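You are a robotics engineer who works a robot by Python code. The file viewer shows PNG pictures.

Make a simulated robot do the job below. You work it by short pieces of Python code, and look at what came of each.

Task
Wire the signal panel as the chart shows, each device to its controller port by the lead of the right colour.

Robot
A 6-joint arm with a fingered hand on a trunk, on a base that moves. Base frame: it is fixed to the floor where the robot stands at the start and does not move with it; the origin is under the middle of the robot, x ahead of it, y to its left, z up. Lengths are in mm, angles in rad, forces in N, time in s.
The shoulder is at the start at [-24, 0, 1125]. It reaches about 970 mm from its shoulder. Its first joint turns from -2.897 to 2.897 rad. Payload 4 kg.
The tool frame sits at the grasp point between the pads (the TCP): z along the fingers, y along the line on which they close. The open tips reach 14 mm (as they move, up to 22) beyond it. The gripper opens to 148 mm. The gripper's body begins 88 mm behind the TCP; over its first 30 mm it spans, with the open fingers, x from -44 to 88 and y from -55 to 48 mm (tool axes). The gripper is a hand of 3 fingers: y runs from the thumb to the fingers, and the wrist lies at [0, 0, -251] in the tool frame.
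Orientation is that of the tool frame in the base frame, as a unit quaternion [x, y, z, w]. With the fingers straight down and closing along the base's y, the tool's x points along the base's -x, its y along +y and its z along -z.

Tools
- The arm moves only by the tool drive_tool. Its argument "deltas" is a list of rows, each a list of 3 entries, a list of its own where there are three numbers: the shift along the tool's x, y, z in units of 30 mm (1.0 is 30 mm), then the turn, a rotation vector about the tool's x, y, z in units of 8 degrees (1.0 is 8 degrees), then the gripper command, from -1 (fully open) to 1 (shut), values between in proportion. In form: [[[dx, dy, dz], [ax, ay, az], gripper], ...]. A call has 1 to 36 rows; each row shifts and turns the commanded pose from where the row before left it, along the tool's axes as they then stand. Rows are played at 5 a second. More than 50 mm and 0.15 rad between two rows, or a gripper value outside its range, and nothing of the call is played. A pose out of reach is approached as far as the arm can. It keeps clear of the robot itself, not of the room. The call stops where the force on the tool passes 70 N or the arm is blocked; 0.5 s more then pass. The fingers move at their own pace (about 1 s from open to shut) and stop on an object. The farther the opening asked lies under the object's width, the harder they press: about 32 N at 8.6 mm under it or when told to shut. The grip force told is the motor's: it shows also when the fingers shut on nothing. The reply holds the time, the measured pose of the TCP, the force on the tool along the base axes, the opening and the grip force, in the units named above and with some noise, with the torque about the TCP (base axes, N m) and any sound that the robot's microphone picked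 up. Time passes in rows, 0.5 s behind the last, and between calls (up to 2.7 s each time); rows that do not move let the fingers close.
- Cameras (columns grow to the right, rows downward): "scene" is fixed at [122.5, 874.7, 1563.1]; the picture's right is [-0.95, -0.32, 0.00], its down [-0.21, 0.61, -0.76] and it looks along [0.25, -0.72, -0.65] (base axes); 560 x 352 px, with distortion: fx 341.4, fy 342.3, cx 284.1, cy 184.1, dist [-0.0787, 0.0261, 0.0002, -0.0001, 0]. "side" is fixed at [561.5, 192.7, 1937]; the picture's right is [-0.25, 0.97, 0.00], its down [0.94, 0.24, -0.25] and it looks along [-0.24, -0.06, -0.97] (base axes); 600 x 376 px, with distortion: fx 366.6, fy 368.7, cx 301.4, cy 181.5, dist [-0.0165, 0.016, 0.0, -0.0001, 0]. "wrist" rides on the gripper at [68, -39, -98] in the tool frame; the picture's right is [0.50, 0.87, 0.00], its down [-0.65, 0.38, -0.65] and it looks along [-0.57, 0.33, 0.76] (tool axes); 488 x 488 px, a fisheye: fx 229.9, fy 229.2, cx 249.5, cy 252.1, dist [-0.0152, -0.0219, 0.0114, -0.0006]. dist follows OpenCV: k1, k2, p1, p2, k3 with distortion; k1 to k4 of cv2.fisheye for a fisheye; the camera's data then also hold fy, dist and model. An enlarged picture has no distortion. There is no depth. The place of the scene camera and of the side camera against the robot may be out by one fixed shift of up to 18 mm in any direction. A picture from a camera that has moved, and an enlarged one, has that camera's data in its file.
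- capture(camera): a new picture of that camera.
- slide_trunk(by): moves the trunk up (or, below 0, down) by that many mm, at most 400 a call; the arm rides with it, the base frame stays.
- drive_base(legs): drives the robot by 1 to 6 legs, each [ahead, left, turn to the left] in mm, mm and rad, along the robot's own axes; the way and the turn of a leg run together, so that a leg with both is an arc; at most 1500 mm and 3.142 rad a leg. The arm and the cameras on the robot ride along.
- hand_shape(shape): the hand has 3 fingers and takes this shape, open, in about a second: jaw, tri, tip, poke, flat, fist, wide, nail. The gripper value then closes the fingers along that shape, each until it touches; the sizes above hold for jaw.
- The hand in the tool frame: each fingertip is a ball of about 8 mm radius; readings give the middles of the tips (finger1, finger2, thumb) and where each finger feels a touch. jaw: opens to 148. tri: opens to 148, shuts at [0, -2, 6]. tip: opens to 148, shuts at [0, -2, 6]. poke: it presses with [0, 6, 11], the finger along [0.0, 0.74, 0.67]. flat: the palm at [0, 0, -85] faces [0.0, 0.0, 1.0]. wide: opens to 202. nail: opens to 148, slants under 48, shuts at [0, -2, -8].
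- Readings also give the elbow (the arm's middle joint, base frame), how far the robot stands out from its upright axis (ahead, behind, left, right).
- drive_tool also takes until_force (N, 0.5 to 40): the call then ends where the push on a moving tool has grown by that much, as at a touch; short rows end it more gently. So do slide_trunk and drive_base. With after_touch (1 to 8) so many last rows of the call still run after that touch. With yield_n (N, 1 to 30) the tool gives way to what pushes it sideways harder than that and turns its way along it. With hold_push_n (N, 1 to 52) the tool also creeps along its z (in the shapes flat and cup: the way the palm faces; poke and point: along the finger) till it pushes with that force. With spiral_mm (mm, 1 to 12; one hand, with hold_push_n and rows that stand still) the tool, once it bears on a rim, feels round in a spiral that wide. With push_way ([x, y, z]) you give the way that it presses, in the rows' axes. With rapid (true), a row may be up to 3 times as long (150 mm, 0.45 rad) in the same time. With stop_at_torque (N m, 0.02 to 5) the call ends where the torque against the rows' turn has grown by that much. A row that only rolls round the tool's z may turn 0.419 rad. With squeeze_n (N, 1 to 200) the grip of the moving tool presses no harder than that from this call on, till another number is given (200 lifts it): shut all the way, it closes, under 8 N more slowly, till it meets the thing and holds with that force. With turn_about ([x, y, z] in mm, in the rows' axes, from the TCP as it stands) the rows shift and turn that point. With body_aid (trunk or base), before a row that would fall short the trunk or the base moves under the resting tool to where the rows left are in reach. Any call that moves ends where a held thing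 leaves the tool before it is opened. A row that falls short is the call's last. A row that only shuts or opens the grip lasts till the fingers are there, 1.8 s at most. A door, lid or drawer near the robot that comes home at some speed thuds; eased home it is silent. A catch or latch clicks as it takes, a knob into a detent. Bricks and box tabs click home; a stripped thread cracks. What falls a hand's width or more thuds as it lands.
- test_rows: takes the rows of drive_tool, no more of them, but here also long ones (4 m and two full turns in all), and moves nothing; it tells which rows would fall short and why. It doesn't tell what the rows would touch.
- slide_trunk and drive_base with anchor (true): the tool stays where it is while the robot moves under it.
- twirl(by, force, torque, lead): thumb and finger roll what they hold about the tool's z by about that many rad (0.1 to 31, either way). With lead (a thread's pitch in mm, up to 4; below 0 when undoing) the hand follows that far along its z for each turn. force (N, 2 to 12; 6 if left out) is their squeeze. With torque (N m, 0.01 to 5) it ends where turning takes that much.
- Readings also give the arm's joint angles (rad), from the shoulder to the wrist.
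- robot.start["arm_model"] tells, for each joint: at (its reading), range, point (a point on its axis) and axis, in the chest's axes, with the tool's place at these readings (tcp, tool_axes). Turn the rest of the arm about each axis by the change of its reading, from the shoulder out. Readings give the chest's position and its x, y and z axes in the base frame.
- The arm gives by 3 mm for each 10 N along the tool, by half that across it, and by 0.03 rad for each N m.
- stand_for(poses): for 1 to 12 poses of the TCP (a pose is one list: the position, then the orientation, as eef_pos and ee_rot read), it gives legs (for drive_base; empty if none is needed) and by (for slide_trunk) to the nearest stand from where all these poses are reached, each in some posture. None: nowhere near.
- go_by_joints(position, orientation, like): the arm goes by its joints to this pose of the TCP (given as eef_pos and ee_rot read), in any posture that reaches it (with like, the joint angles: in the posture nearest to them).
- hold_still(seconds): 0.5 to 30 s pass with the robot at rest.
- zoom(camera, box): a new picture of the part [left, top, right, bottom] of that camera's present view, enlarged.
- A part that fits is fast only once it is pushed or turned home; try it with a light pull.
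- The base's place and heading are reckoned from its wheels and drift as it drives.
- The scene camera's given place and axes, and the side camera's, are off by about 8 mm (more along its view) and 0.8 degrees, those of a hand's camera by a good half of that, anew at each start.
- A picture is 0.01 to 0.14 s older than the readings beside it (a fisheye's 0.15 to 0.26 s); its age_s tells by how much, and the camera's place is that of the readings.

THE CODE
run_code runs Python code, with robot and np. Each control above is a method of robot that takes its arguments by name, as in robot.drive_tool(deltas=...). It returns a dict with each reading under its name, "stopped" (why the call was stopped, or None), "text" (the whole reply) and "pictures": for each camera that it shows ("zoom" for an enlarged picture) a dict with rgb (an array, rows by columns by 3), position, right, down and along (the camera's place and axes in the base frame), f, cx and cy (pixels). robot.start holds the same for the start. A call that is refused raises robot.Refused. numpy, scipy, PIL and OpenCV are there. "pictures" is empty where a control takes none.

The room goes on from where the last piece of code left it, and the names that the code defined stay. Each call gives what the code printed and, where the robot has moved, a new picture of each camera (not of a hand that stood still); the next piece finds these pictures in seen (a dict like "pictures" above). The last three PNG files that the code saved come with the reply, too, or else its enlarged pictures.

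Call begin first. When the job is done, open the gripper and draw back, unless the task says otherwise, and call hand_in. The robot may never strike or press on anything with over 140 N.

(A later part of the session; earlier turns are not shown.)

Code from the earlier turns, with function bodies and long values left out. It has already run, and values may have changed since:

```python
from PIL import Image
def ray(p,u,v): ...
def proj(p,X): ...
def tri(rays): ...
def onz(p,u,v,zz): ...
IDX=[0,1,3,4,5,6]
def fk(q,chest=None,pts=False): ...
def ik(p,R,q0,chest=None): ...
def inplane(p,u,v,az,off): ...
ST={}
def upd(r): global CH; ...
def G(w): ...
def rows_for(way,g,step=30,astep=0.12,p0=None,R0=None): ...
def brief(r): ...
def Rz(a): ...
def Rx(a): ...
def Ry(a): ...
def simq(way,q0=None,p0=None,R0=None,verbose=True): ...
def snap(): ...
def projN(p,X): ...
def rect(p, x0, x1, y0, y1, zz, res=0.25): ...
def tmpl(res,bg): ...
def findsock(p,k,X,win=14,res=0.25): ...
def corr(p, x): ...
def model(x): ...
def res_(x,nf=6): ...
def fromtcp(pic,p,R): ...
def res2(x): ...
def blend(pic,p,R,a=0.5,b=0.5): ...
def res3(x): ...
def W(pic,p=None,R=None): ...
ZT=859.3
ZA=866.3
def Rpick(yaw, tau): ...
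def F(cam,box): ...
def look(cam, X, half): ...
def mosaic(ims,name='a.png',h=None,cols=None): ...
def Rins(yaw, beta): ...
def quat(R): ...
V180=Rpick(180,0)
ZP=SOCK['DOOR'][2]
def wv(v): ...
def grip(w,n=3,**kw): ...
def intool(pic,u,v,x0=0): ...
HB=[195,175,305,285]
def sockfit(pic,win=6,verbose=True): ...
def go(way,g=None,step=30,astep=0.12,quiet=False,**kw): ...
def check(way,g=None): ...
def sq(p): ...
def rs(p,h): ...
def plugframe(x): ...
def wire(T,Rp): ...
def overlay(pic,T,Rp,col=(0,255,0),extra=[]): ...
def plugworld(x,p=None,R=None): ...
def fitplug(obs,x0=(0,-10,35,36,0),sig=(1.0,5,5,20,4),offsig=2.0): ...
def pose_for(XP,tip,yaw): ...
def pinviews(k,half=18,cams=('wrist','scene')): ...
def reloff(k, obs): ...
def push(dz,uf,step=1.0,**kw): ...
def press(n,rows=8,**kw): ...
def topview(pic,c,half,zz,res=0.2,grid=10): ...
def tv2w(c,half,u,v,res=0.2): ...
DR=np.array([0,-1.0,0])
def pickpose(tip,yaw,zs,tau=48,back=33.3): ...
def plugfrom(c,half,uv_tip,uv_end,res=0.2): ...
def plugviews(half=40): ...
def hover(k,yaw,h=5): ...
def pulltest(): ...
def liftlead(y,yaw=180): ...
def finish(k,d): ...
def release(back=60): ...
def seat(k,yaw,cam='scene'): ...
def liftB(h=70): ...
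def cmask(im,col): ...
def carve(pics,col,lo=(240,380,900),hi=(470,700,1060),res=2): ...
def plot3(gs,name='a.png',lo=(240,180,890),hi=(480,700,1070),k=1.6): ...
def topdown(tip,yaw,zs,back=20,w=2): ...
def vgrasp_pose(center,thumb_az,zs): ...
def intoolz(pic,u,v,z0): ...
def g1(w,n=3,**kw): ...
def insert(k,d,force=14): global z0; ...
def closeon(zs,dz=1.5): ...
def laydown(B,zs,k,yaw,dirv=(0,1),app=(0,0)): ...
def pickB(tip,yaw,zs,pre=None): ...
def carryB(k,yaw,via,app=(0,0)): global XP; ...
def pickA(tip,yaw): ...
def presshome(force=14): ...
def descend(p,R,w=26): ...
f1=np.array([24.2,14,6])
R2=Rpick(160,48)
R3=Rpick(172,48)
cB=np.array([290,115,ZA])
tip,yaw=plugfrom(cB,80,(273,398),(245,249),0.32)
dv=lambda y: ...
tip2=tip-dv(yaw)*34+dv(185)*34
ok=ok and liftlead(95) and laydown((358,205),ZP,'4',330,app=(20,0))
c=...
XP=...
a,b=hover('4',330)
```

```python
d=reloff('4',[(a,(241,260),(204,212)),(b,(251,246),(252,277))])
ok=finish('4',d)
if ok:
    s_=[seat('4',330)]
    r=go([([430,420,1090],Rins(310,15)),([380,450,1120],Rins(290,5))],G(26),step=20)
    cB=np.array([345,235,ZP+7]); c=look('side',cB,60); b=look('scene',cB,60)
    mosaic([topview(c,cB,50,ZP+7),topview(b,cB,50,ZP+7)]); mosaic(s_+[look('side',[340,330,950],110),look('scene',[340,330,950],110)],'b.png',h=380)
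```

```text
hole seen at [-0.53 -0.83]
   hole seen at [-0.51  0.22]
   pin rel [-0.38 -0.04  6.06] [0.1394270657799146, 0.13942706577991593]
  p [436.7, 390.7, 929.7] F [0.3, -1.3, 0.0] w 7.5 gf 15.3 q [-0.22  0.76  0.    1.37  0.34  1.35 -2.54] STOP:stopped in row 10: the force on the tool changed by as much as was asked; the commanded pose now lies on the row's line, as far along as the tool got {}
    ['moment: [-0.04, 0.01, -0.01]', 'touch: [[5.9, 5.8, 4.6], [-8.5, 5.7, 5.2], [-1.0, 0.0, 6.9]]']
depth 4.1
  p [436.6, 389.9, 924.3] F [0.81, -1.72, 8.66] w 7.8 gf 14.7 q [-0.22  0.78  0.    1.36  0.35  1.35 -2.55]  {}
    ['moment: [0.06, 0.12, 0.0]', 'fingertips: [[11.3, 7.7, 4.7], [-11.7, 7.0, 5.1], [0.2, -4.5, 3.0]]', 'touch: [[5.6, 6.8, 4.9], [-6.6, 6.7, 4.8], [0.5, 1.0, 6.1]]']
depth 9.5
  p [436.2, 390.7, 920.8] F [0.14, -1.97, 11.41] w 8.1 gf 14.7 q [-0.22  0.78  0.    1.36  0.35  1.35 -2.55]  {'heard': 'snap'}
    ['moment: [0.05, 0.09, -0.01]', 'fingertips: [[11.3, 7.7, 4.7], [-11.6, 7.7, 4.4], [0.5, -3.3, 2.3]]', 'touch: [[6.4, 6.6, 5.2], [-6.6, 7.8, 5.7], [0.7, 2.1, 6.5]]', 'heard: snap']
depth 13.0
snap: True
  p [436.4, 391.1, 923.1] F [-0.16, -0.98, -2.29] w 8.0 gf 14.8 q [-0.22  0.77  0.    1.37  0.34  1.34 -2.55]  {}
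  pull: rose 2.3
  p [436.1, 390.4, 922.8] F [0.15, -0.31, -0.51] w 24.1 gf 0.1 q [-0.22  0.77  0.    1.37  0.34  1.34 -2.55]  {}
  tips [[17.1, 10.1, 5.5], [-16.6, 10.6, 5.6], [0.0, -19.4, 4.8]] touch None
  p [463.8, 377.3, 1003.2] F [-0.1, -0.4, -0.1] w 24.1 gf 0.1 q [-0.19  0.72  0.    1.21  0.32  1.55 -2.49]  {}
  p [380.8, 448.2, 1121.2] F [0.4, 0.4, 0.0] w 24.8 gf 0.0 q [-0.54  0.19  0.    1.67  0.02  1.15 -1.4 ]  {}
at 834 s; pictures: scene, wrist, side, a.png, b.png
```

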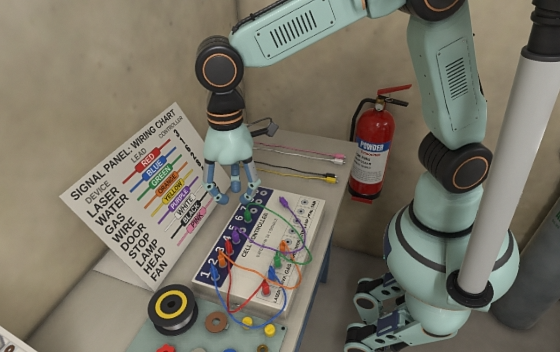

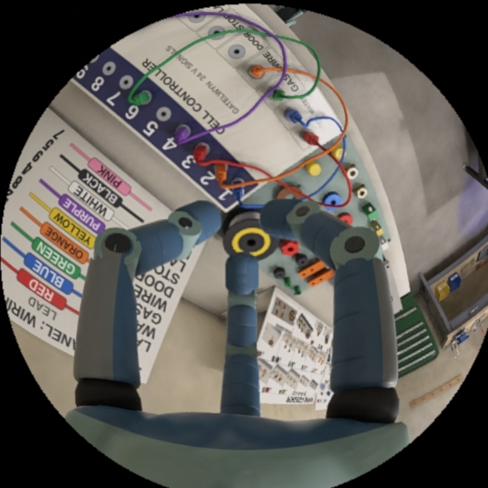

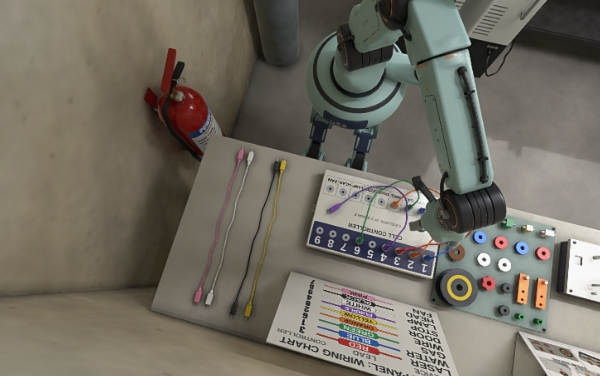

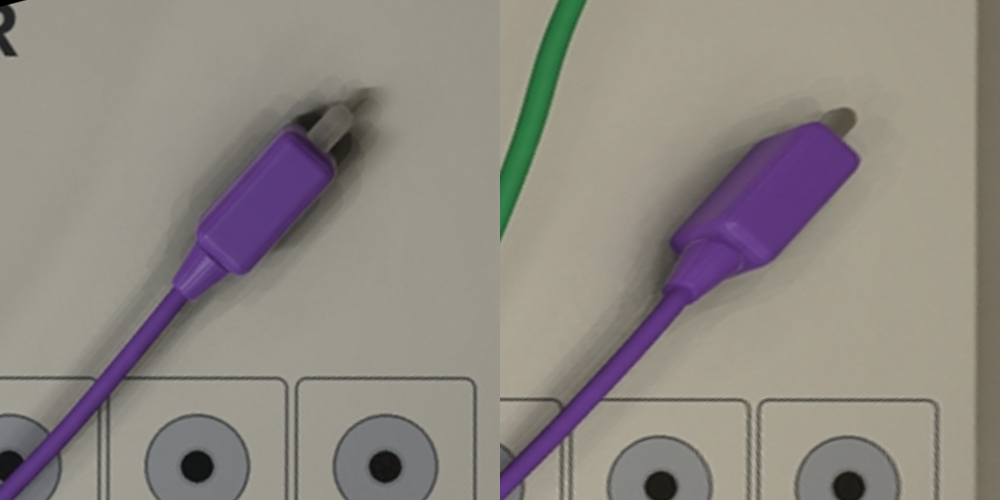

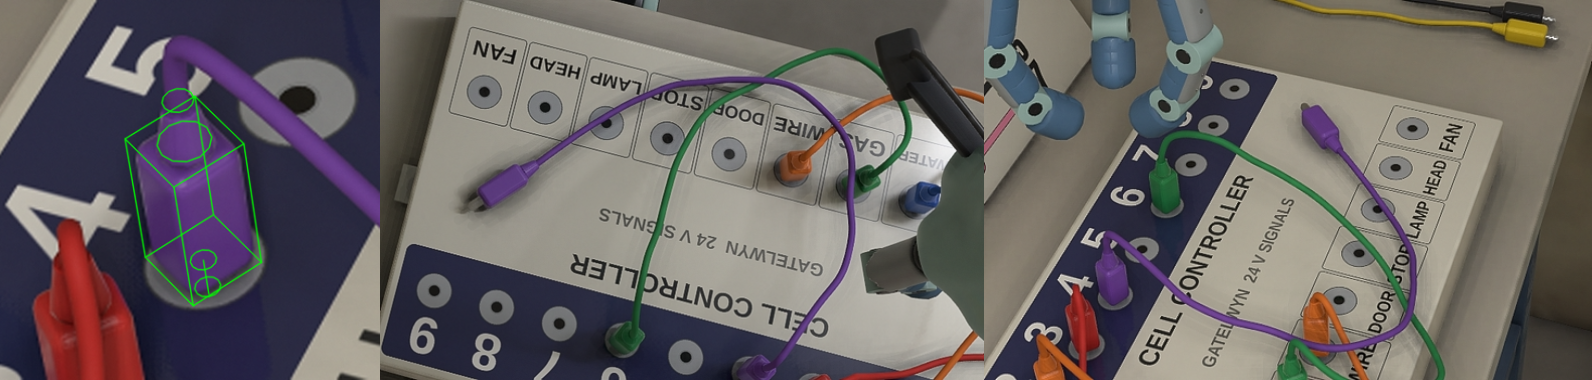

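```python
tip,yaw=plugfrom(cB,50,(349,107),(183,292))
for y_,tau in ((yaw,48),(yaw-7,48),(yaw,42),(yaw-7,42),(yaw-12,45)):
    p,R=pickpose(tip-dv(yaw)*34+dv(y_)*34,y_,ZP,tau=tau,back=34)
    way=[([360,300,1120],Rpick(300,5)),(p+[0,0,120],Rpick(y_,25)),(p+[0,0,35],R),(p,R),(p+[0,0,70],R)]
    qs,e=simq(way,verbose=False); print(y_,tau,check(way),qs[:,3].max(),qs[-3][IDX])
```

```text
plug tip [373.6 215.2] yaw 318.1 len 49.7
318.09845696712443 48 True 2.5225549595088053 [-0.58  0.43  2.51 -1.75  0.89 -0.13]
311.09845696712443 48 True 2.454693842878264 [-0.59  0.45  2.45 -1.58  0.9  -0.19]
318.09845696712443 42 True 2.504524119485585 [-0.52  0.36  2.5  -1.72  0.76 -0.25]
311.09845696712443 42 True 2.444581931732598 [-0.54  0.38  2.44 -1.55  0.78 -0.3 ]
306.09845696712443 45 True 2.4033928431317633 [-0.57  0.43  2.4  -1.46  0.86 -0.27]
at 834 s; pictures: scene, wrist, side
```

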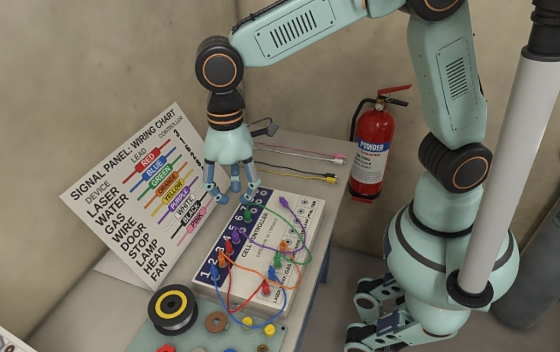

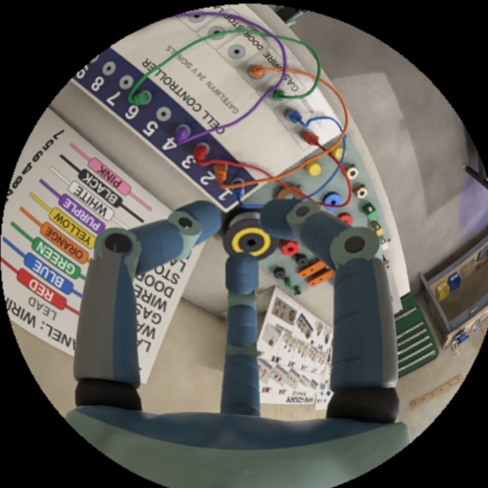

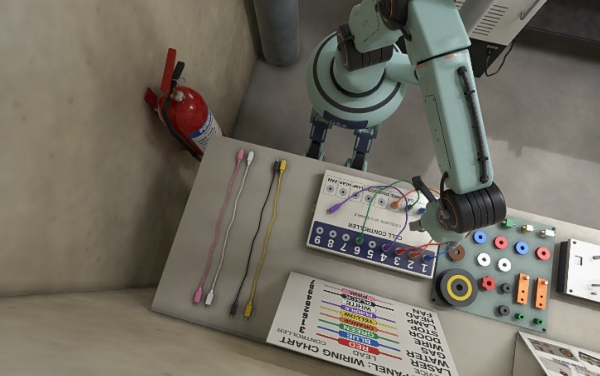

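```python
y_=316
ok=pickB(tip-dv(yaw)*34+dv(y_)*34,y_,ZP,pre=[([365,290,1120],Rpick(300,5))]) and liftB(60)
if ok:
    ok=carryB('STOP',295,[([350,245,1050],Rpick(305,10)),([325,265,1040],Rins(295,25))],app=(5,-25))
    a,b,c=plugviews(); mosaic([a,b,c])
```

```text
down: off [ 1.51 -0.72 -1.45] F [0.9, 1.2, 2.4] touch [[17.0, 15.1, 13.3], [-18.9, 16.0, 11.7], None]
  p [350.0, 236.5, 917.5] F [0.05, 0.07, 1.56] w 6.2 gf 7.7 q [-0.58  0.43  0.    2.49 -1.7   0.89 -0.16]  {}
  tips [[12.8, 5.9, 6.1], [-13.4, 5.7, 6.7], [0.0, -8.6, 6.2]] touch [[7.5, 5.8, 6.2], [-6.4, 5.9, 6.0], [0.0, -2.6, 9.9]]
  contact heights [8.8, 8.9, 12.6]
  p [348.9, 237.4, 977.2] F [1.0, 0.3, 0.5] w 5.7 gf 14.7 q [-0.6   0.24  0.    2.5  -1.52  0.88 -0.4 ]  {}
   [[12.2, 6.5, 5.6], [-11.9, 6.2, 5.4], [-0.1, -4.4, 4.2]] [[6.3, 6.7, 6.1], [-6.3, 5.6, 5.8], [-0.2, 0.3, 6.6]]
  p [304.9, 310.4, 959.3] F [0.6, -0.2, -0.4] w 5.6 gf 15.4 q [ 0.05  0.32  0.    2.17  0.68  0.96 -2.57]  {}
   5.7 15.1 [[11.6, 5.1, 5.9], [-12.2, 4.6, 5.7], [0.2, -3.1, 3.8]] [[7.4, 5.8, 5.3], [-7.8, 5.0, 7.0], [0.6, 1.0, 7.5]]
at 853 s; pictures: scene, wrist, side, a.png
```

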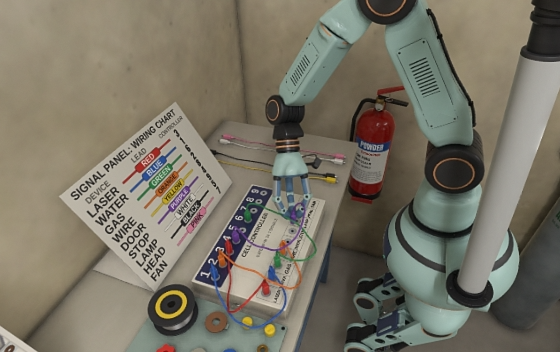

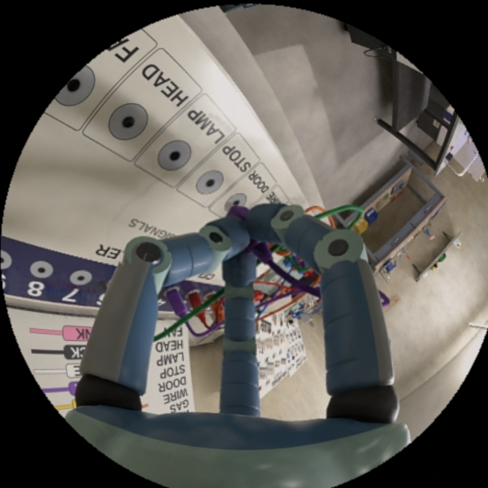

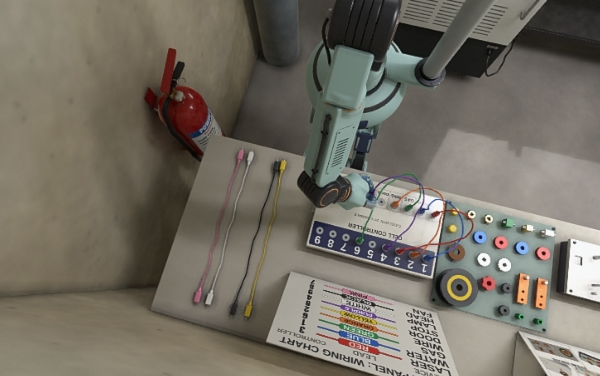

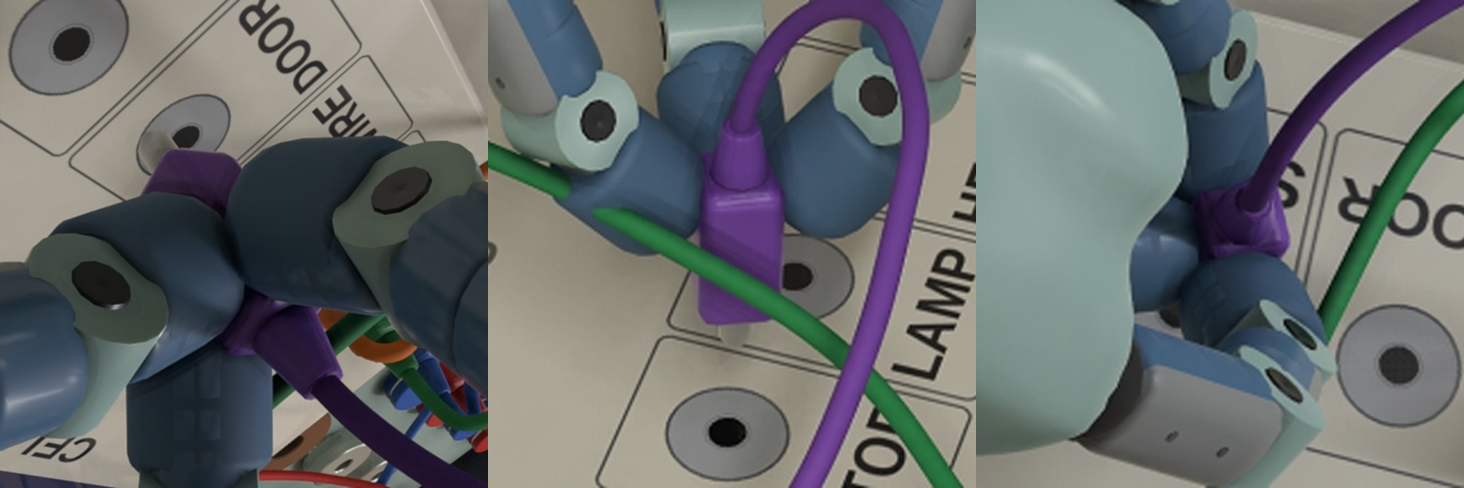

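```python
XP,off=fitplug([(a,2.2,154,148,2),(a,49,324,388,2),(a,39,286,328,4),(b,2.2,245,330,3),(b,39,252,174,3),(b,49,254,131,3),(c,49,280,205,4),(c,39,268,216,4)],sig=(1.5,6,6,20,5))
print(plugworld(XP)[1][:,2])
a,b=hover('STOP',295); print(ST['r'].get('touch'),ST['r']['mean force'])
```

```text
plug [  0.18 -10.43  35.59  35.36  -0.77  -0.88   0.69  -1.19] res [-0.04  0.34  0.33 -0.57 -0.57  0.43  0.69  0.02 -0.73  0.17 -1.13 -0.1  -0.19 -1.2  -0.12 -0.29  0.12 -0.07  0.1  -0.03 -0.15 -0.44  0.34 -0.59]
[ 0.01 -0.   -1.  ]
[[6.7, 4.9, 5.4], [-6.9, 4.6, 5.3], [-0.7, 1.2, 6.9]] [-0.21, -0.27, -0.49]
at 854 s; pictures: scene, wrist, side, a.png
```

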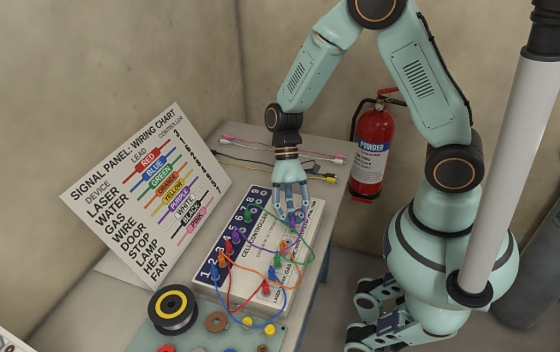

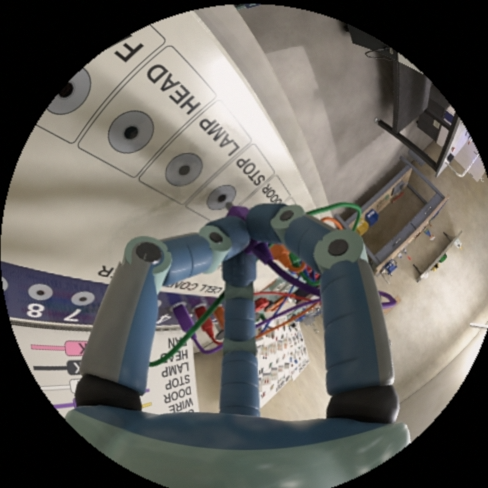

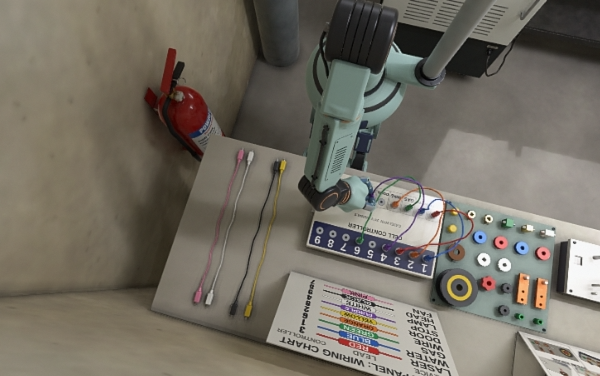

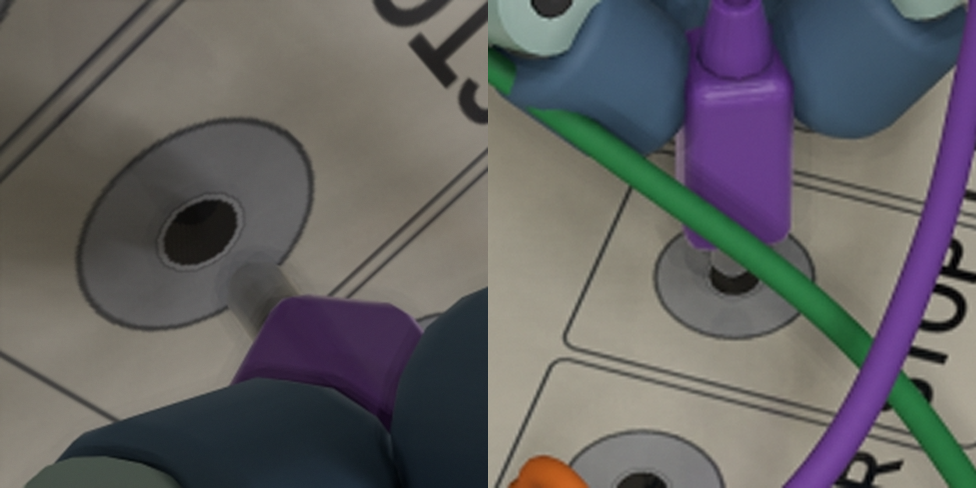

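```python
d=reloff('STOP',[(a,(257,288),(201,231)),(b,(242,258),(246,276))])
ok=finish('STOP',d)
if ok:
    s_=[seat('STOP',295)]
    r=go([([330,260,1090],Rins(280,10)),([330,330,1130],Rpick(240,0))],G(26),step=20)
    c=look('side',[450,0,ZA],200)
    Image.fromarray(rect(c,215,730,-190,185,ZA,0.7)).save('b.png')
    cB=np.array([300,-10,ZA]); c=look('side',cB,110)
    mosaic([topview(c,cB,100,ZA,0.33)]+s_,h=606)
```

```text
hole seen at [-0.26 -0.52]
   hole seen at [-0.45  0.32]
   pin rel [-0.37  2.43  6.1 ] [0.16234447106844535, 0.16234447106842775]
  p [306.3, 307.9, 932.4] F [1.0, -0.4, 0.4] w 5.7 gf 14.6 q [ 0.05  0.39  0.    2.17  0.7   0.92 -2.62] STOP:stopped in row 9: the force on the tool changed by as much as was asked; the commanded pose now lies on the row's line, as far along as the tool got {}
    ['moment: [-0.02, 0.0, 0.03]', 'touch: [[7.5, 4.4, 5.2], [-6.8, 4.9, 6.2], [0.4, 2.0, 6.2]]']
depth 5.0
  p [306.7, 306.8, 927.8] F [0.69, -1.26, 8.39] w 5.8 gf 15.1 q [ 0.05  0.4   0.    2.17  0.7   0.91 -2.63]  {}
    ['moment: [0.11, 0.03, -0.04]', 'fingertips: [[12.0, 4.5, 4.2], [-11.9, 5.1, 5.6], [0.5, -1.1, 2.1]]', 'touch: [[7.1, 4.5, 4.3], [-7.5, 4.8, 5.9], [0.5, 2.9, 4.4]]']
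depth 9.6
  p [306.8, 306.9, 923.9] F [1.32, -1.52, 10.51] w 5.8 gf 15.0 q [ 0.05  0.41  0.    2.17  0.71  0.9  -2.64]  {'heard': 'snap'}
    ['moment: [0.11, -0.03, -0.04]', 'fingertips: [[12.0, 4.5, 4.2], [-12.7, 6.6, 4.7], [0.5, -1.1, 2.1]]', 'touch: [[6.4, 4.7, 5.1], [-6.8, 5.3, 6.6], [0.3, 3.8, 4.4]]', 'heard: snap']
depth 13.5
snap: True
  p [305.9, 309.5, 926.8] F [0.48, 0.28, -1.95] w 5.4 gf 14.9 q [ 0.05  0.4   0.    2.17  0.71  0.9  -2.63]  {}
  pull: rose 2.9
  p [306.1, 309.2, 927.5] F [0.2, 0.15, -0.97] w 23.9 gf 0.1 q [ 0.05  0.4   0.    2.17  0.7   0.91 -2.63]  {}
  tips [[16.6, 9.7, 5.8], [-17.3, 9.9, 5.6], [-0.4, -20.3, 6.2]] touch None
  p [322.2, 277.0, 1006.4] F [-0.5, -0.9, 1.4] w 24.2 gf 0.1 q [ 0.13  0.25  0.    2.08  0.59  1.12 -2.52]  {}
  p [329.4, 329.2, 1130.9] F [-0.2, 0.1, -0.3] w 26.2 gf 0.0 q [-0.38 -0.07  0.    1.97 -0.05  1.12 -0.65]  {}
at 869 s; pictures: scene, wrist, side, b.png, a.png
```

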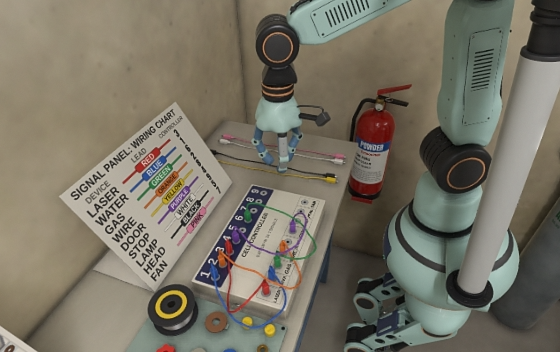

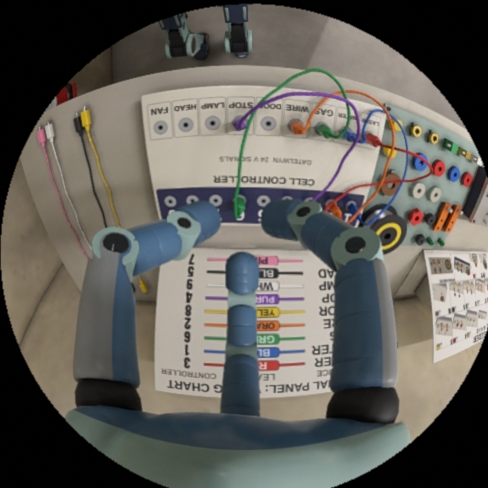

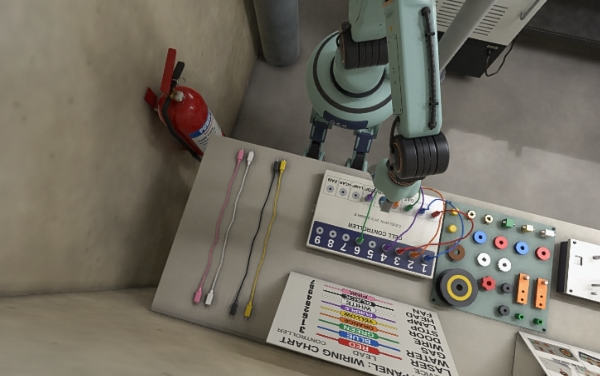

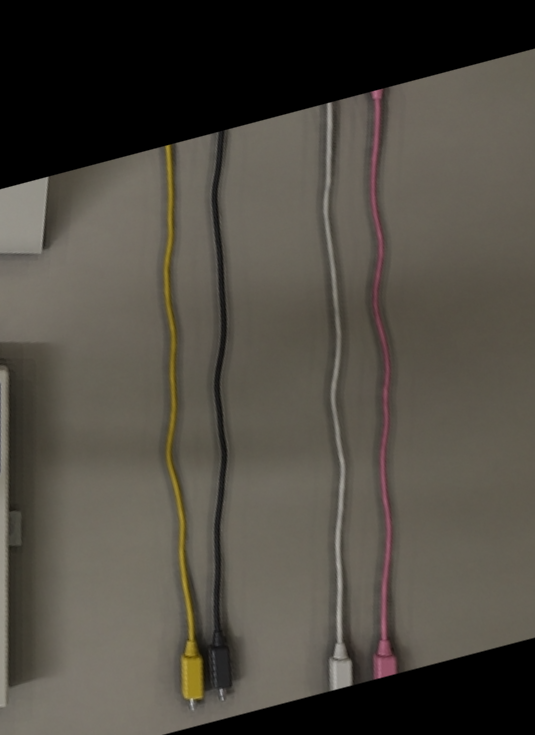

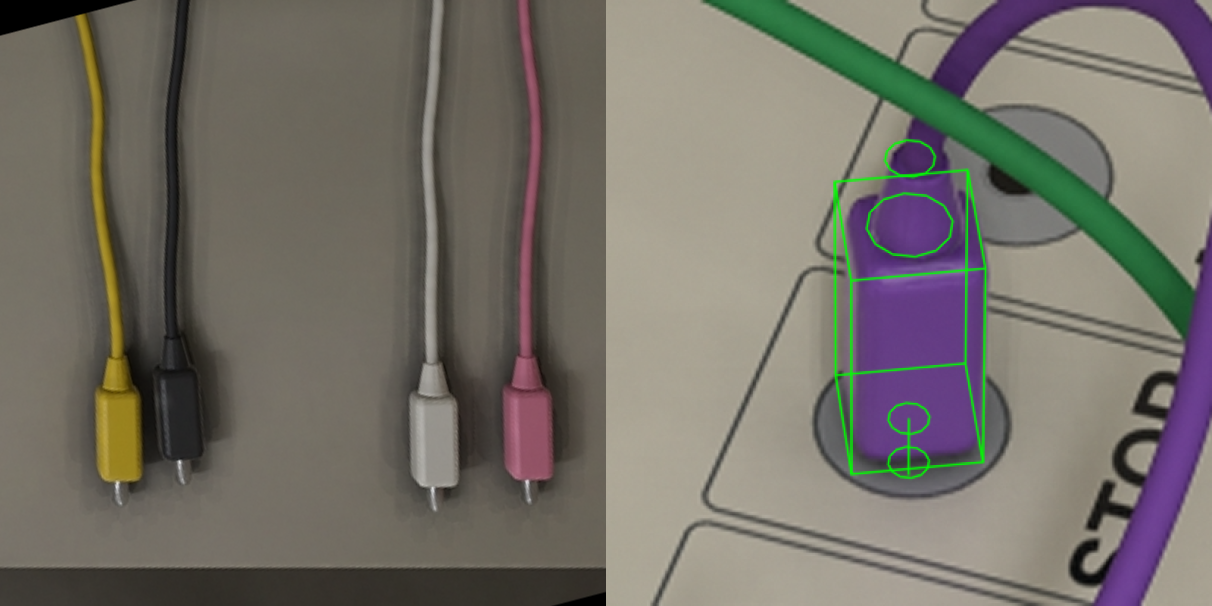

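```python
r=go([([330,150,1080],Rpick(200,0))],G(120)); r=g1(120)
TH=np.array(r['fingertips'][2]); TH[0]=0; TH[2]=6
Rt_=Rins(180,12)
def thp(x,y,h=9.5): return (np.array([x,y,ZT+h])+DR-Rt_@TH,Rt_)
way=[thp(303,43,110),thp(303,43,25)]
path=[thp(297,56),thp(280,58),thp(259,62),thp(259,77)]
if check(way+[thp(303,43)]+path):
    r=go(way,step=20); r=go([thp(303,43,13)],step=3,quiet=True); r=go([thp(303,43)],step=1.2,until_force=3); print(r.get('touch'),ST['p']+ST['R']@TH)
mosaic([look('wrist',[295,43,868],45),sq(look('scene',[290,43,868],45))],h=420)
```

```text
p [330.0, 149.6, 1079.3] F [-0.7, -0.3, 0.5] w 117.7 gf 0.0 q [ 0.15 -0.07  0.    2.12  0.03  0.96 -0.51]  {}
120 117.7 0.1 [[60.2, 33.9, 5.2], [-59.1, 34.2, 5.8], [0.2, -67.7, 5.9]] None 1079.5
  p [366.7, 41.2, 903.3] F [-0.1, 0.3, -0.9] w 117.7 gf 0.1 q [ 0.43  0.34  0.    2.24  0.48  0.3  -0.88]  {}
  p [368.7, 43.2, 889.5] F [0.9, -0.2, 2.1] w 117.7 gf 0.2 q [ 0.42  0.38  0.    2.24  0.6   0.25 -0.99]  {}
None [303.76  42.88 869.44]
at 877 s; pictures: scene, wrist, side, a.png
```

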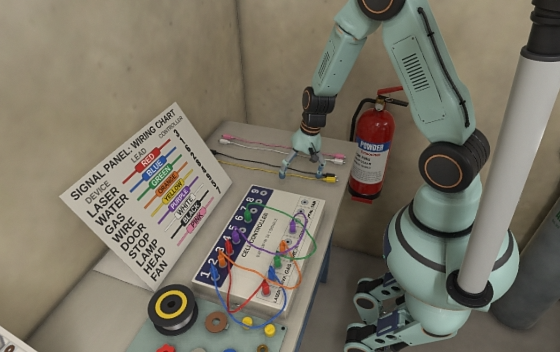

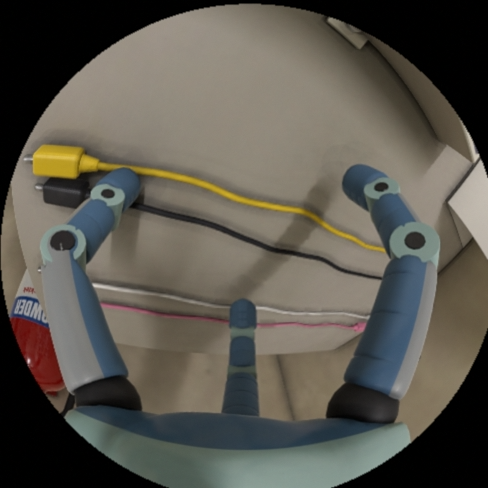

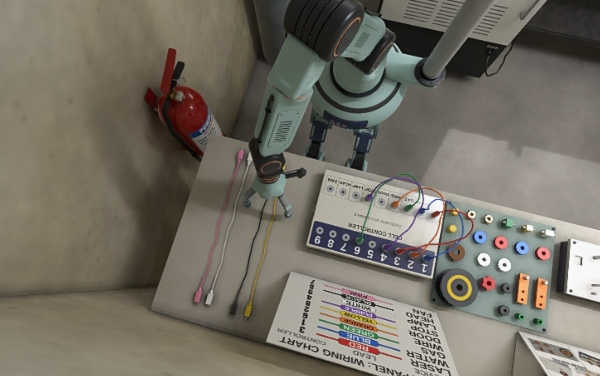

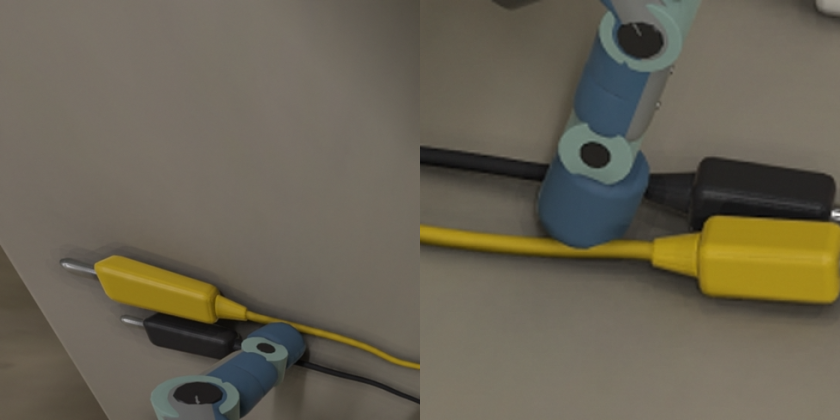

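```python
r=go(path,step=2.5,until_force=5)
r=go([thp(259,74,40)],step=8,quiet=True)
way=[thp(296,-68,45),thp(296,-68,22)]
path=[thp(290,-80),thp(275,-84),thp(256,-87),thp(256,-104)]
if check(way+[thp(296,-68)]+path):
    r=go(way,step=15,quiet=True); r=go([thp(296,-68,13)],step=3,quiet=True); r=go([thp(296,-68)],step=1.2,until_force=3); print(r.get('touch'),ST['p']+ST['R']@TH)
    if abs((ST['p']+ST['R']@TH)[2]-ZT-9.5)<2.5:
        r=go(path,step=2.5,until_force=5)
    r=go([(ST['p']+[0,2,50],Rt_)],step=8,quiet=True)
r=go([([340,100,1050],V180),([340,260,1110],V180)],G(26))
cB=np.array([300,-10,ZA]); c=look('side',cB,130)
mosaic([topview(c,cB,130,ZA,0.33)])
```

```text
p [354.7, 56.3, 888.8] F [0.3, 0.0, 0.8] w 119.9 gf 0.1 q [ 0.4   0.35  0.    2.3   0.64  0.22 -1.01] STOP:stopped in row 11: the force on the tool changed by as much as was asked; the commanded pose now lies on the row's line, as far along as the tool got {}
  p [360.7, -69.7, 887.6] F [0.9, -0.3, 0.3] w 119.8 gf 0.0 q [ 0.67  0.47  0.    2.07  0.59  0.39 -1.19] STOP:stopped in row 5: the force on the tool changed by as much as was asked; the commanded pose now lies on the row's line, as far along as the tool got {}
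[None, None, [-0.3, -73.6, 13.2]] [295.76 -69.4  867.55]
  p [320.9, -104.7, 889.2] F [1.0, -0.3, 0.0] w 119.8 gf 0.0 q [ 0.8   0.47  0.    2.09  0.65  0.41 -1.37]  {}
  p [339.5, 260.5, 1112.8] F [0.3, -0.4, 0.2] w 24.3 gf 0.0 q [-0.18 -0.08  0.    2.03 -0.03  1.06  0.2 ]  {}
at 898 s; pictures: scene, wrist, side, a.png
```

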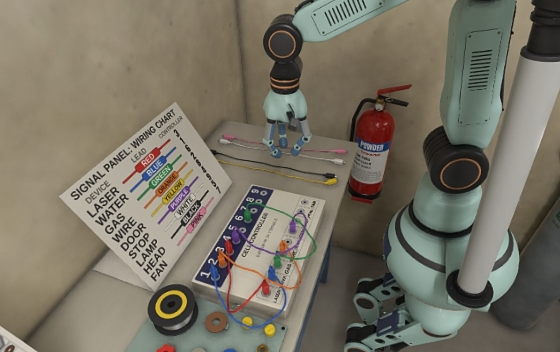

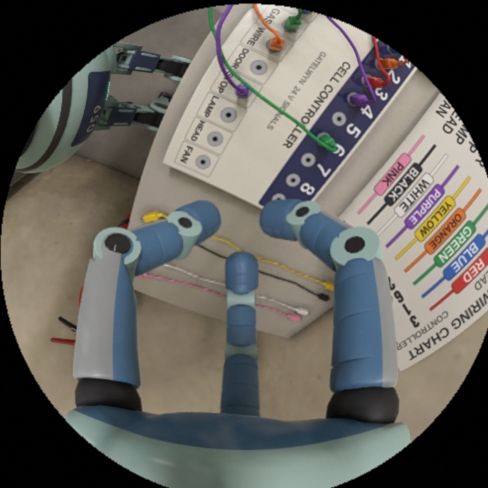

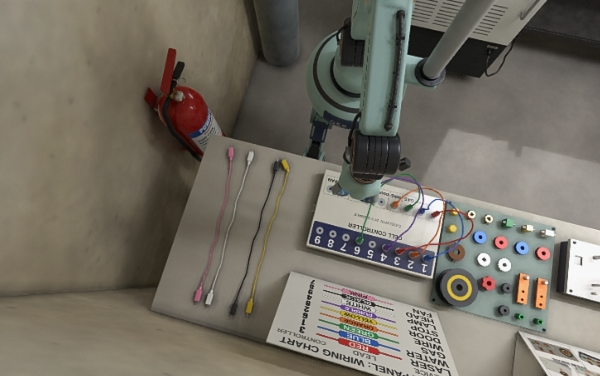

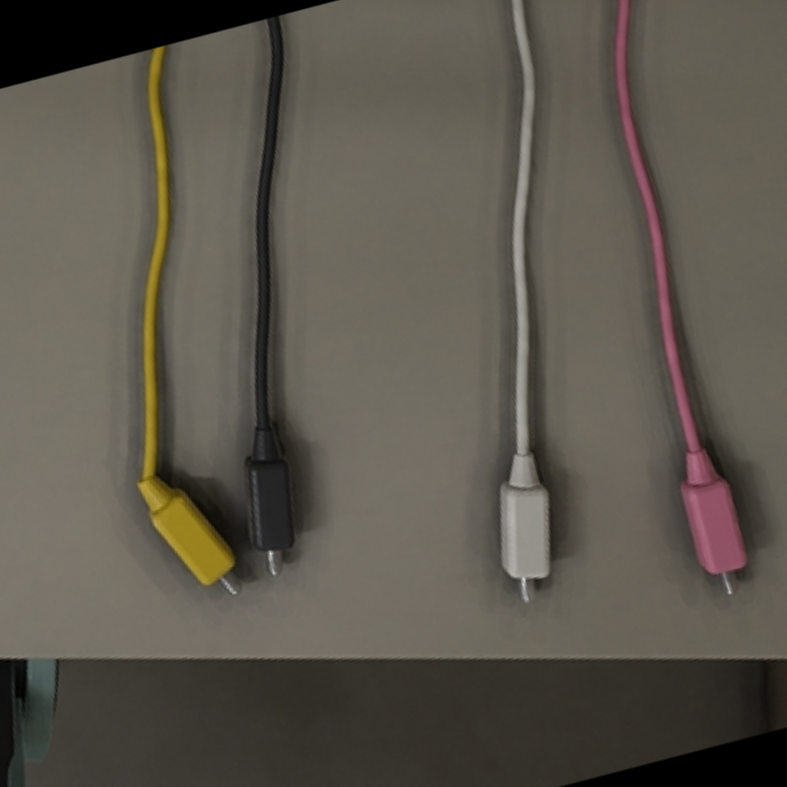

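```python
tip,yaw=plugfrom(cB,130,(238,595),(147,481),0.33)
PK={'black':plugfrom(cB,130,(275,575),(263,429),0.33),'white':plugfrom(cB,130,(527,602),(523,454),0.33),'pink':plugfrom(cB,130,(731,596),(695,452),0.33)}
XP=np.array([0,-9,35,34.5,0.])
ok=pickA(tip,yaw)
if ok: mosaic([ST['a1'],F('wrist',HB),look('side',[340,350,950],90),look('scene',[340,350,950],90)],'b.png',h=350)
print(ok)
```

```text
plug tip [233.65  41.46] yaw 218.6 len 48.1
plug tip [240.25  29.25] yaw 184.7 len 48.3
plug tip [231.34 -53.91] yaw 181.5 len 48.9
plug tip [ 233.32 -121.23] yaw 194.0 len 49.0
  down: off [0.65 1.33 0.96] F [-1.1, -0.6, 2.5] touch [[17.8, 15.0, 13.6], [-18.0, 14.7, 13.0], None]
  p [258.1, 61.4, 877.6] F [0.07, -0.12, 1.48] w 8.5 gf 7.8 q [ 0.05  0.66  0.    2.03 -0.58  1.09 -0.24]  {}
  tips [[12.5, 5.0, 6.0], [-13.1, 5.9, 5.3], [0.3, -7.1, 4.6]] touch [[6.8, 5.6, 5.9], [-8.1, 7.1, 4.8], [0.1, -2.5, 8.8]]
  contact heights [10.2, 9.8, 14.2]
True
at 906 s; pictures: scene, wrist, side, b.png
```

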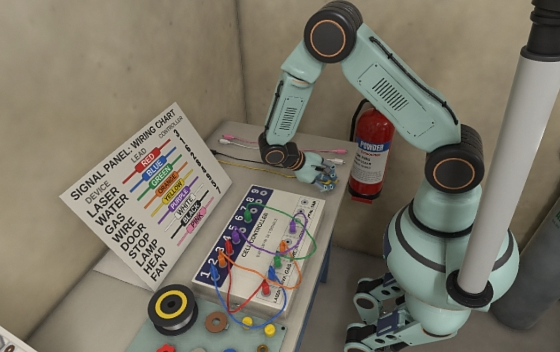

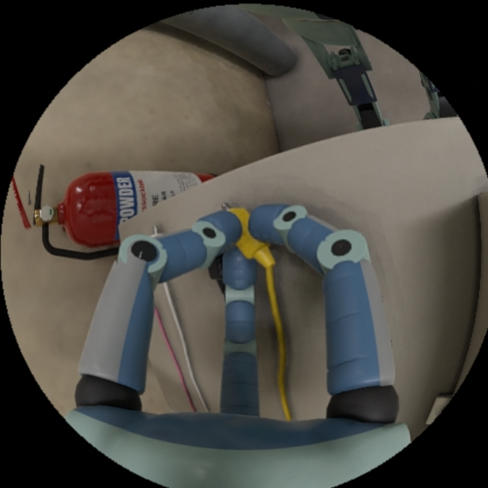

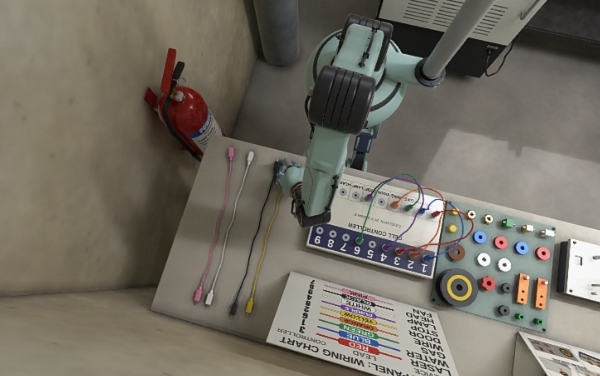

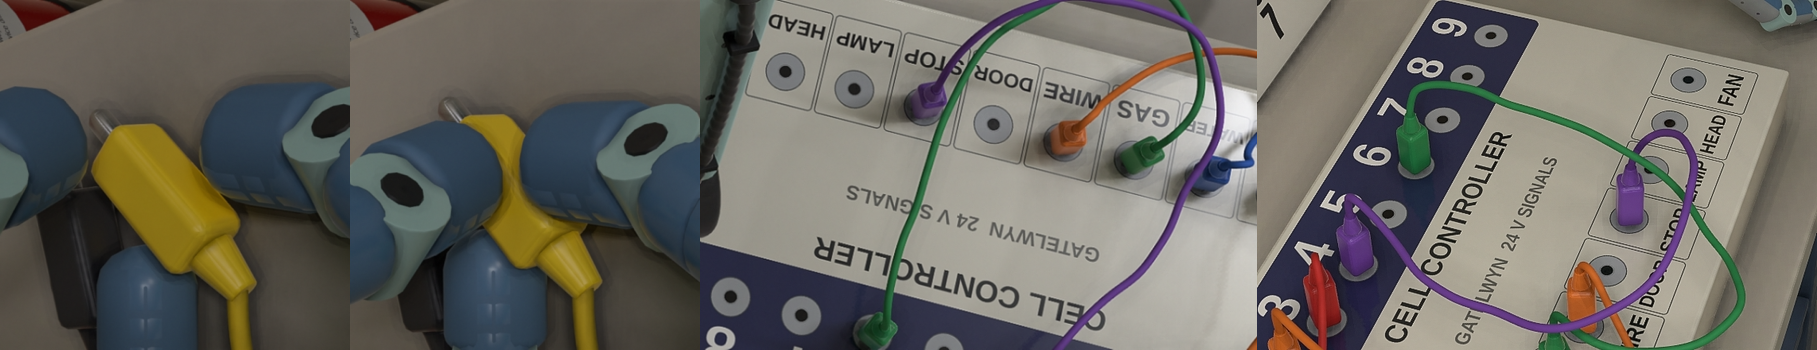

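```python
ok=liftlead(65,yaw=200) and laydown((370,50),ZT,'DOOR',315,app=(18,0))
if ok:
    a,b,c=plugviews(); mosaic([a,b,c])
```

```text
held 8.0 15.2 [[6.5, 4.9, 6.1], [-8.0, 6.1, 4.7], [0.4, 0.4, 6.8]]
  p [391.7, 64.6, 1335.5] F [0.1, 0.1, 0.2] w 6.0 gf 15.1 q [ 0.41 -0.06  0.    1.38  0.14  1.52 -0.4 ]  {}
  p [306.6, 349.3, 960.5] F [0.1, 1.0, -0.3] w 6.6 gf 14.5 q [-0.11  0.4   0.    2.02  0.53  1.08 -2.62]  {}
   6.6 14.4 [[11.0, 3.9, 5.0], [-12.7, 5.6, 4.5], [0.3, -2.7, 2.9]] [[6.2, 4.5, 5.5], [-8.9, 4.4, 4.4], [0.4, 2.2, 5.8]]
at 954 s; pictures: scene, wrist, side, a.png
```

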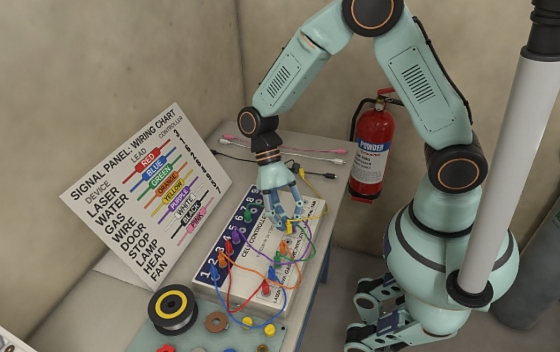

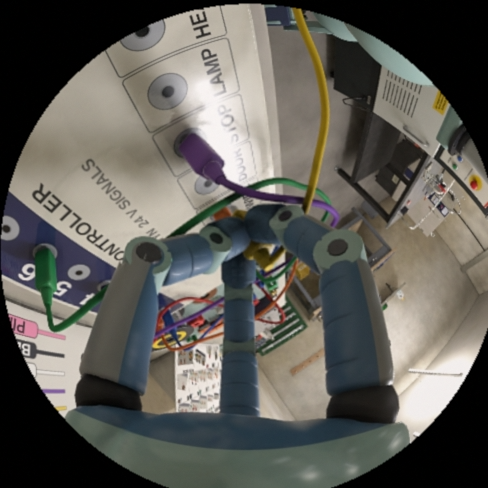

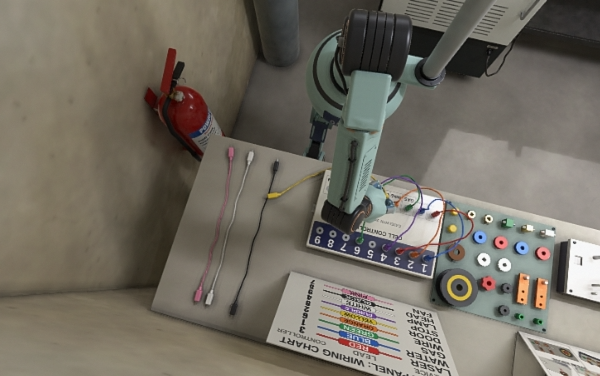

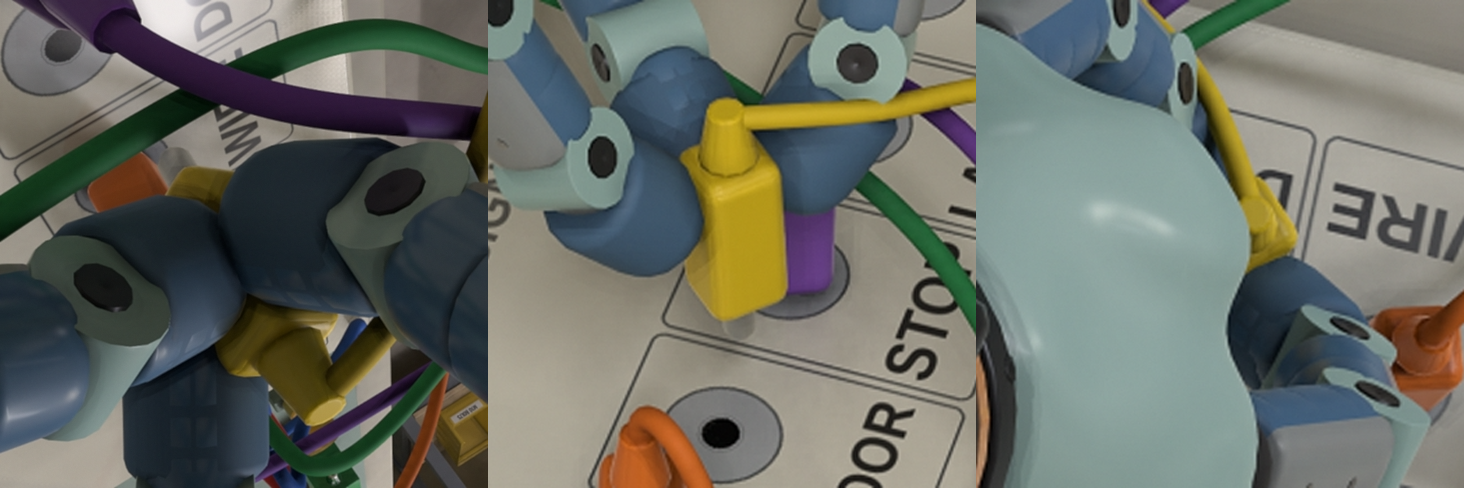

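```python
XP,off=fitplug([(a,2.2,175,163,2),(a,49,327,410,2),(a,39,293,348,4),(b,2.2,251,322,2),(b,39,241,160,3),(b,49,238,110,3),(c,49,279,207,4)],sig=(1.5,6,6,20,5))
print(plugworld(XP)[1][:,2])
a,b=hover('DOOR',315); print(ST['r'].get('touch'),ST['r']['mean force'])
```

```text
plug [ 0.12 -7.28 34.64 31.2   0.21 -0.58  0.78 -0.23] res [ 0.1   0.2   0.22 -0.37 -0.63  0.4   0.11 -0.11  0.02 -0.65  0.07  0.67  0.02  0.38  0.08  0.45 -0.06 -0.24  0.04 -0.29  0.39 -0.12]
[-0.06  0.05 -1.  ]
[[5.4, 4.4, 4.9], [-7.9, 5.4, 5.2], [0.5, 2.7, 6.1]] [-0.01, -0.11, 0.2]
at 955 s; pictures: scene, wrist, side, a.png
```

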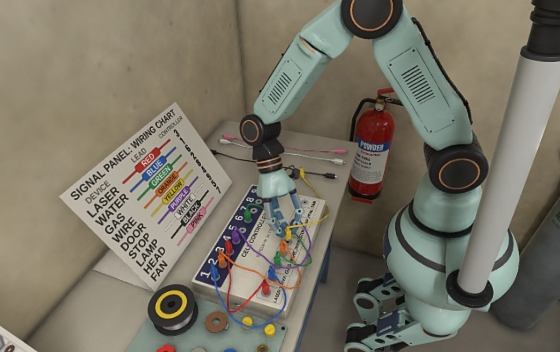

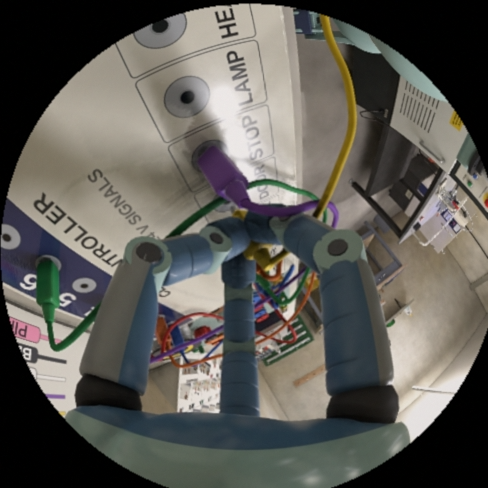

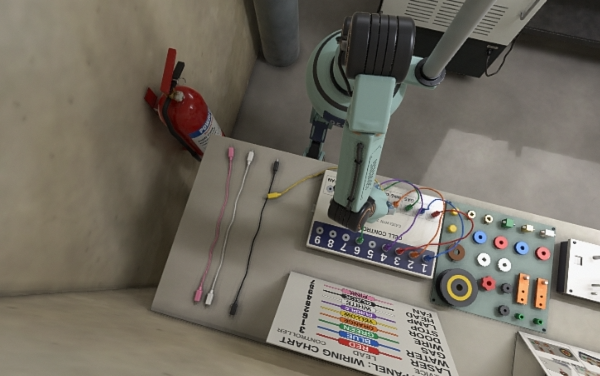

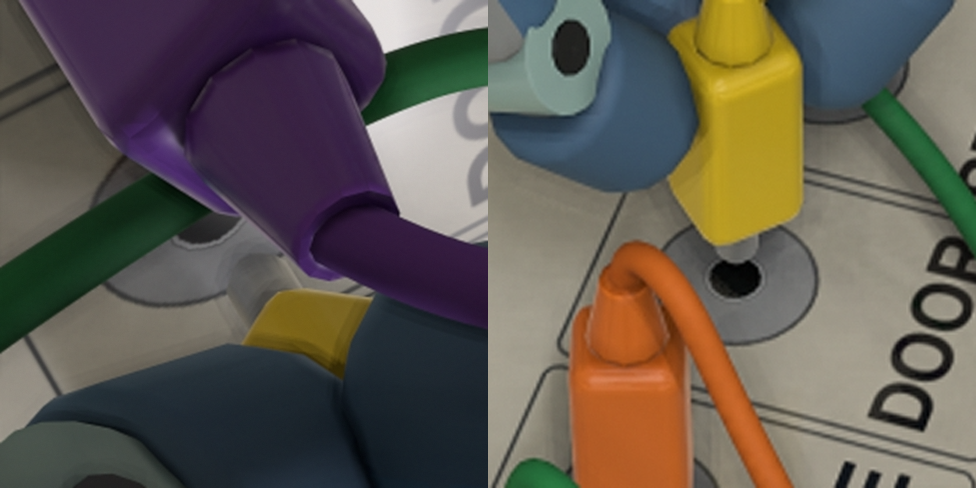

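```python
d=reloff('DOOR',[(a,(258,284),(210,210)),(b,(250,245),(247,279))]); print(d)
ok=finish('DOOR',d); print(ok)
```

```text
hole seen at [ 0.1  -1.65]
   hole seen at [-0.55  0.47]
   pin rel [-0.53  1.1   8.04] [0.2594908191191678, 0.2594908191191486]
[-0.53  1.1   8.04]
  p [309.5, 349.3, 931.3] F [0.1, -1.2, 0.5] w 6.9 gf 14.8 q [-0.14  0.43  0.    2.05  0.52  0.95 -2.62] STOP:stopped in row 7: the force on the tool changed by as much as was asked; the commanded pose now lies on the row's line, as far along as the tool got {}
    ['moment: [-0.05, 0.04, 0.03]', 'touch: [[5.5, 4.3, 5.1], [-7.6, 5.7, 4.6], [0.3, 2.0, 6.1]]']
depth 2.9
  p [310.7, 348.9, 927.1] F [0.5, -1.29, 8.33] w 7.2 gf 14.7 q [-0.13  0.44  0.    2.05  0.52  0.95 -2.62]  {}
    ['moment: [-0.04, 0.04, -0.04]', 'fingertips: [[11.6, 4.5, 5.0], [-12.7, 5.6, 4.5], [-0.2, -2.6, 1.3]]', 'touch: [[6.3, 4.8, 5.2], [-8.1, 4.1, 5.0], [-0.4, 3.1, 5.2]]']
depth 7.1
  p [311.4, 347.9, 922.2] F [1.25, -2.09, 11.25] w 7.2 gf 15.3 q [-0.13  0.45  0.    2.05  0.52  0.94 -2.63]  {'heard': 'snap'}
    ['moment: [-0.02, 0.06, 0.05]', 'fingertips: [[10.7, 3.6, 5.1], [-12.7, 5.6, 4.5], [-0.5, -1.5, 3.4]]', 'touch: [[6.4, 4.3, 5.2], [-7.8, 4.7, 5.2], [0.0, 4.0, 4.0]]', 'heard: snap']
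depth 12.0
snap: True
  p [310.3, 350.4, 925.7] F [-0.09, -0.75, -1.57] w 6.7 gf 14.9 q [-0.14  0.44  0.    2.05  0.52  0.94 -2.62]  {}
  pull: rose 3.5
  p [310.2, 350.4, 926.0] F [0.22, -0.25, -0.41] w 22.8 gf 0.1 q [-0.14  0.44  0.    2.05  0.52  0.94 -2.62]  {}
  tips [[18.7, 10.9, 7.4], [-17.0, 10.2, 6.3], [-0.1, -19.9, 6.2]] touch None
  p [331.4, 328.4, 1006.9] F [-0.5, -0.3, -0.1] w 23.2 gf 0.1 q [-0.08  0.31  0.    1.95  0.44  1.16 -2.54]  {}
True
at 967 s; pictures: scene, wrist, side
```

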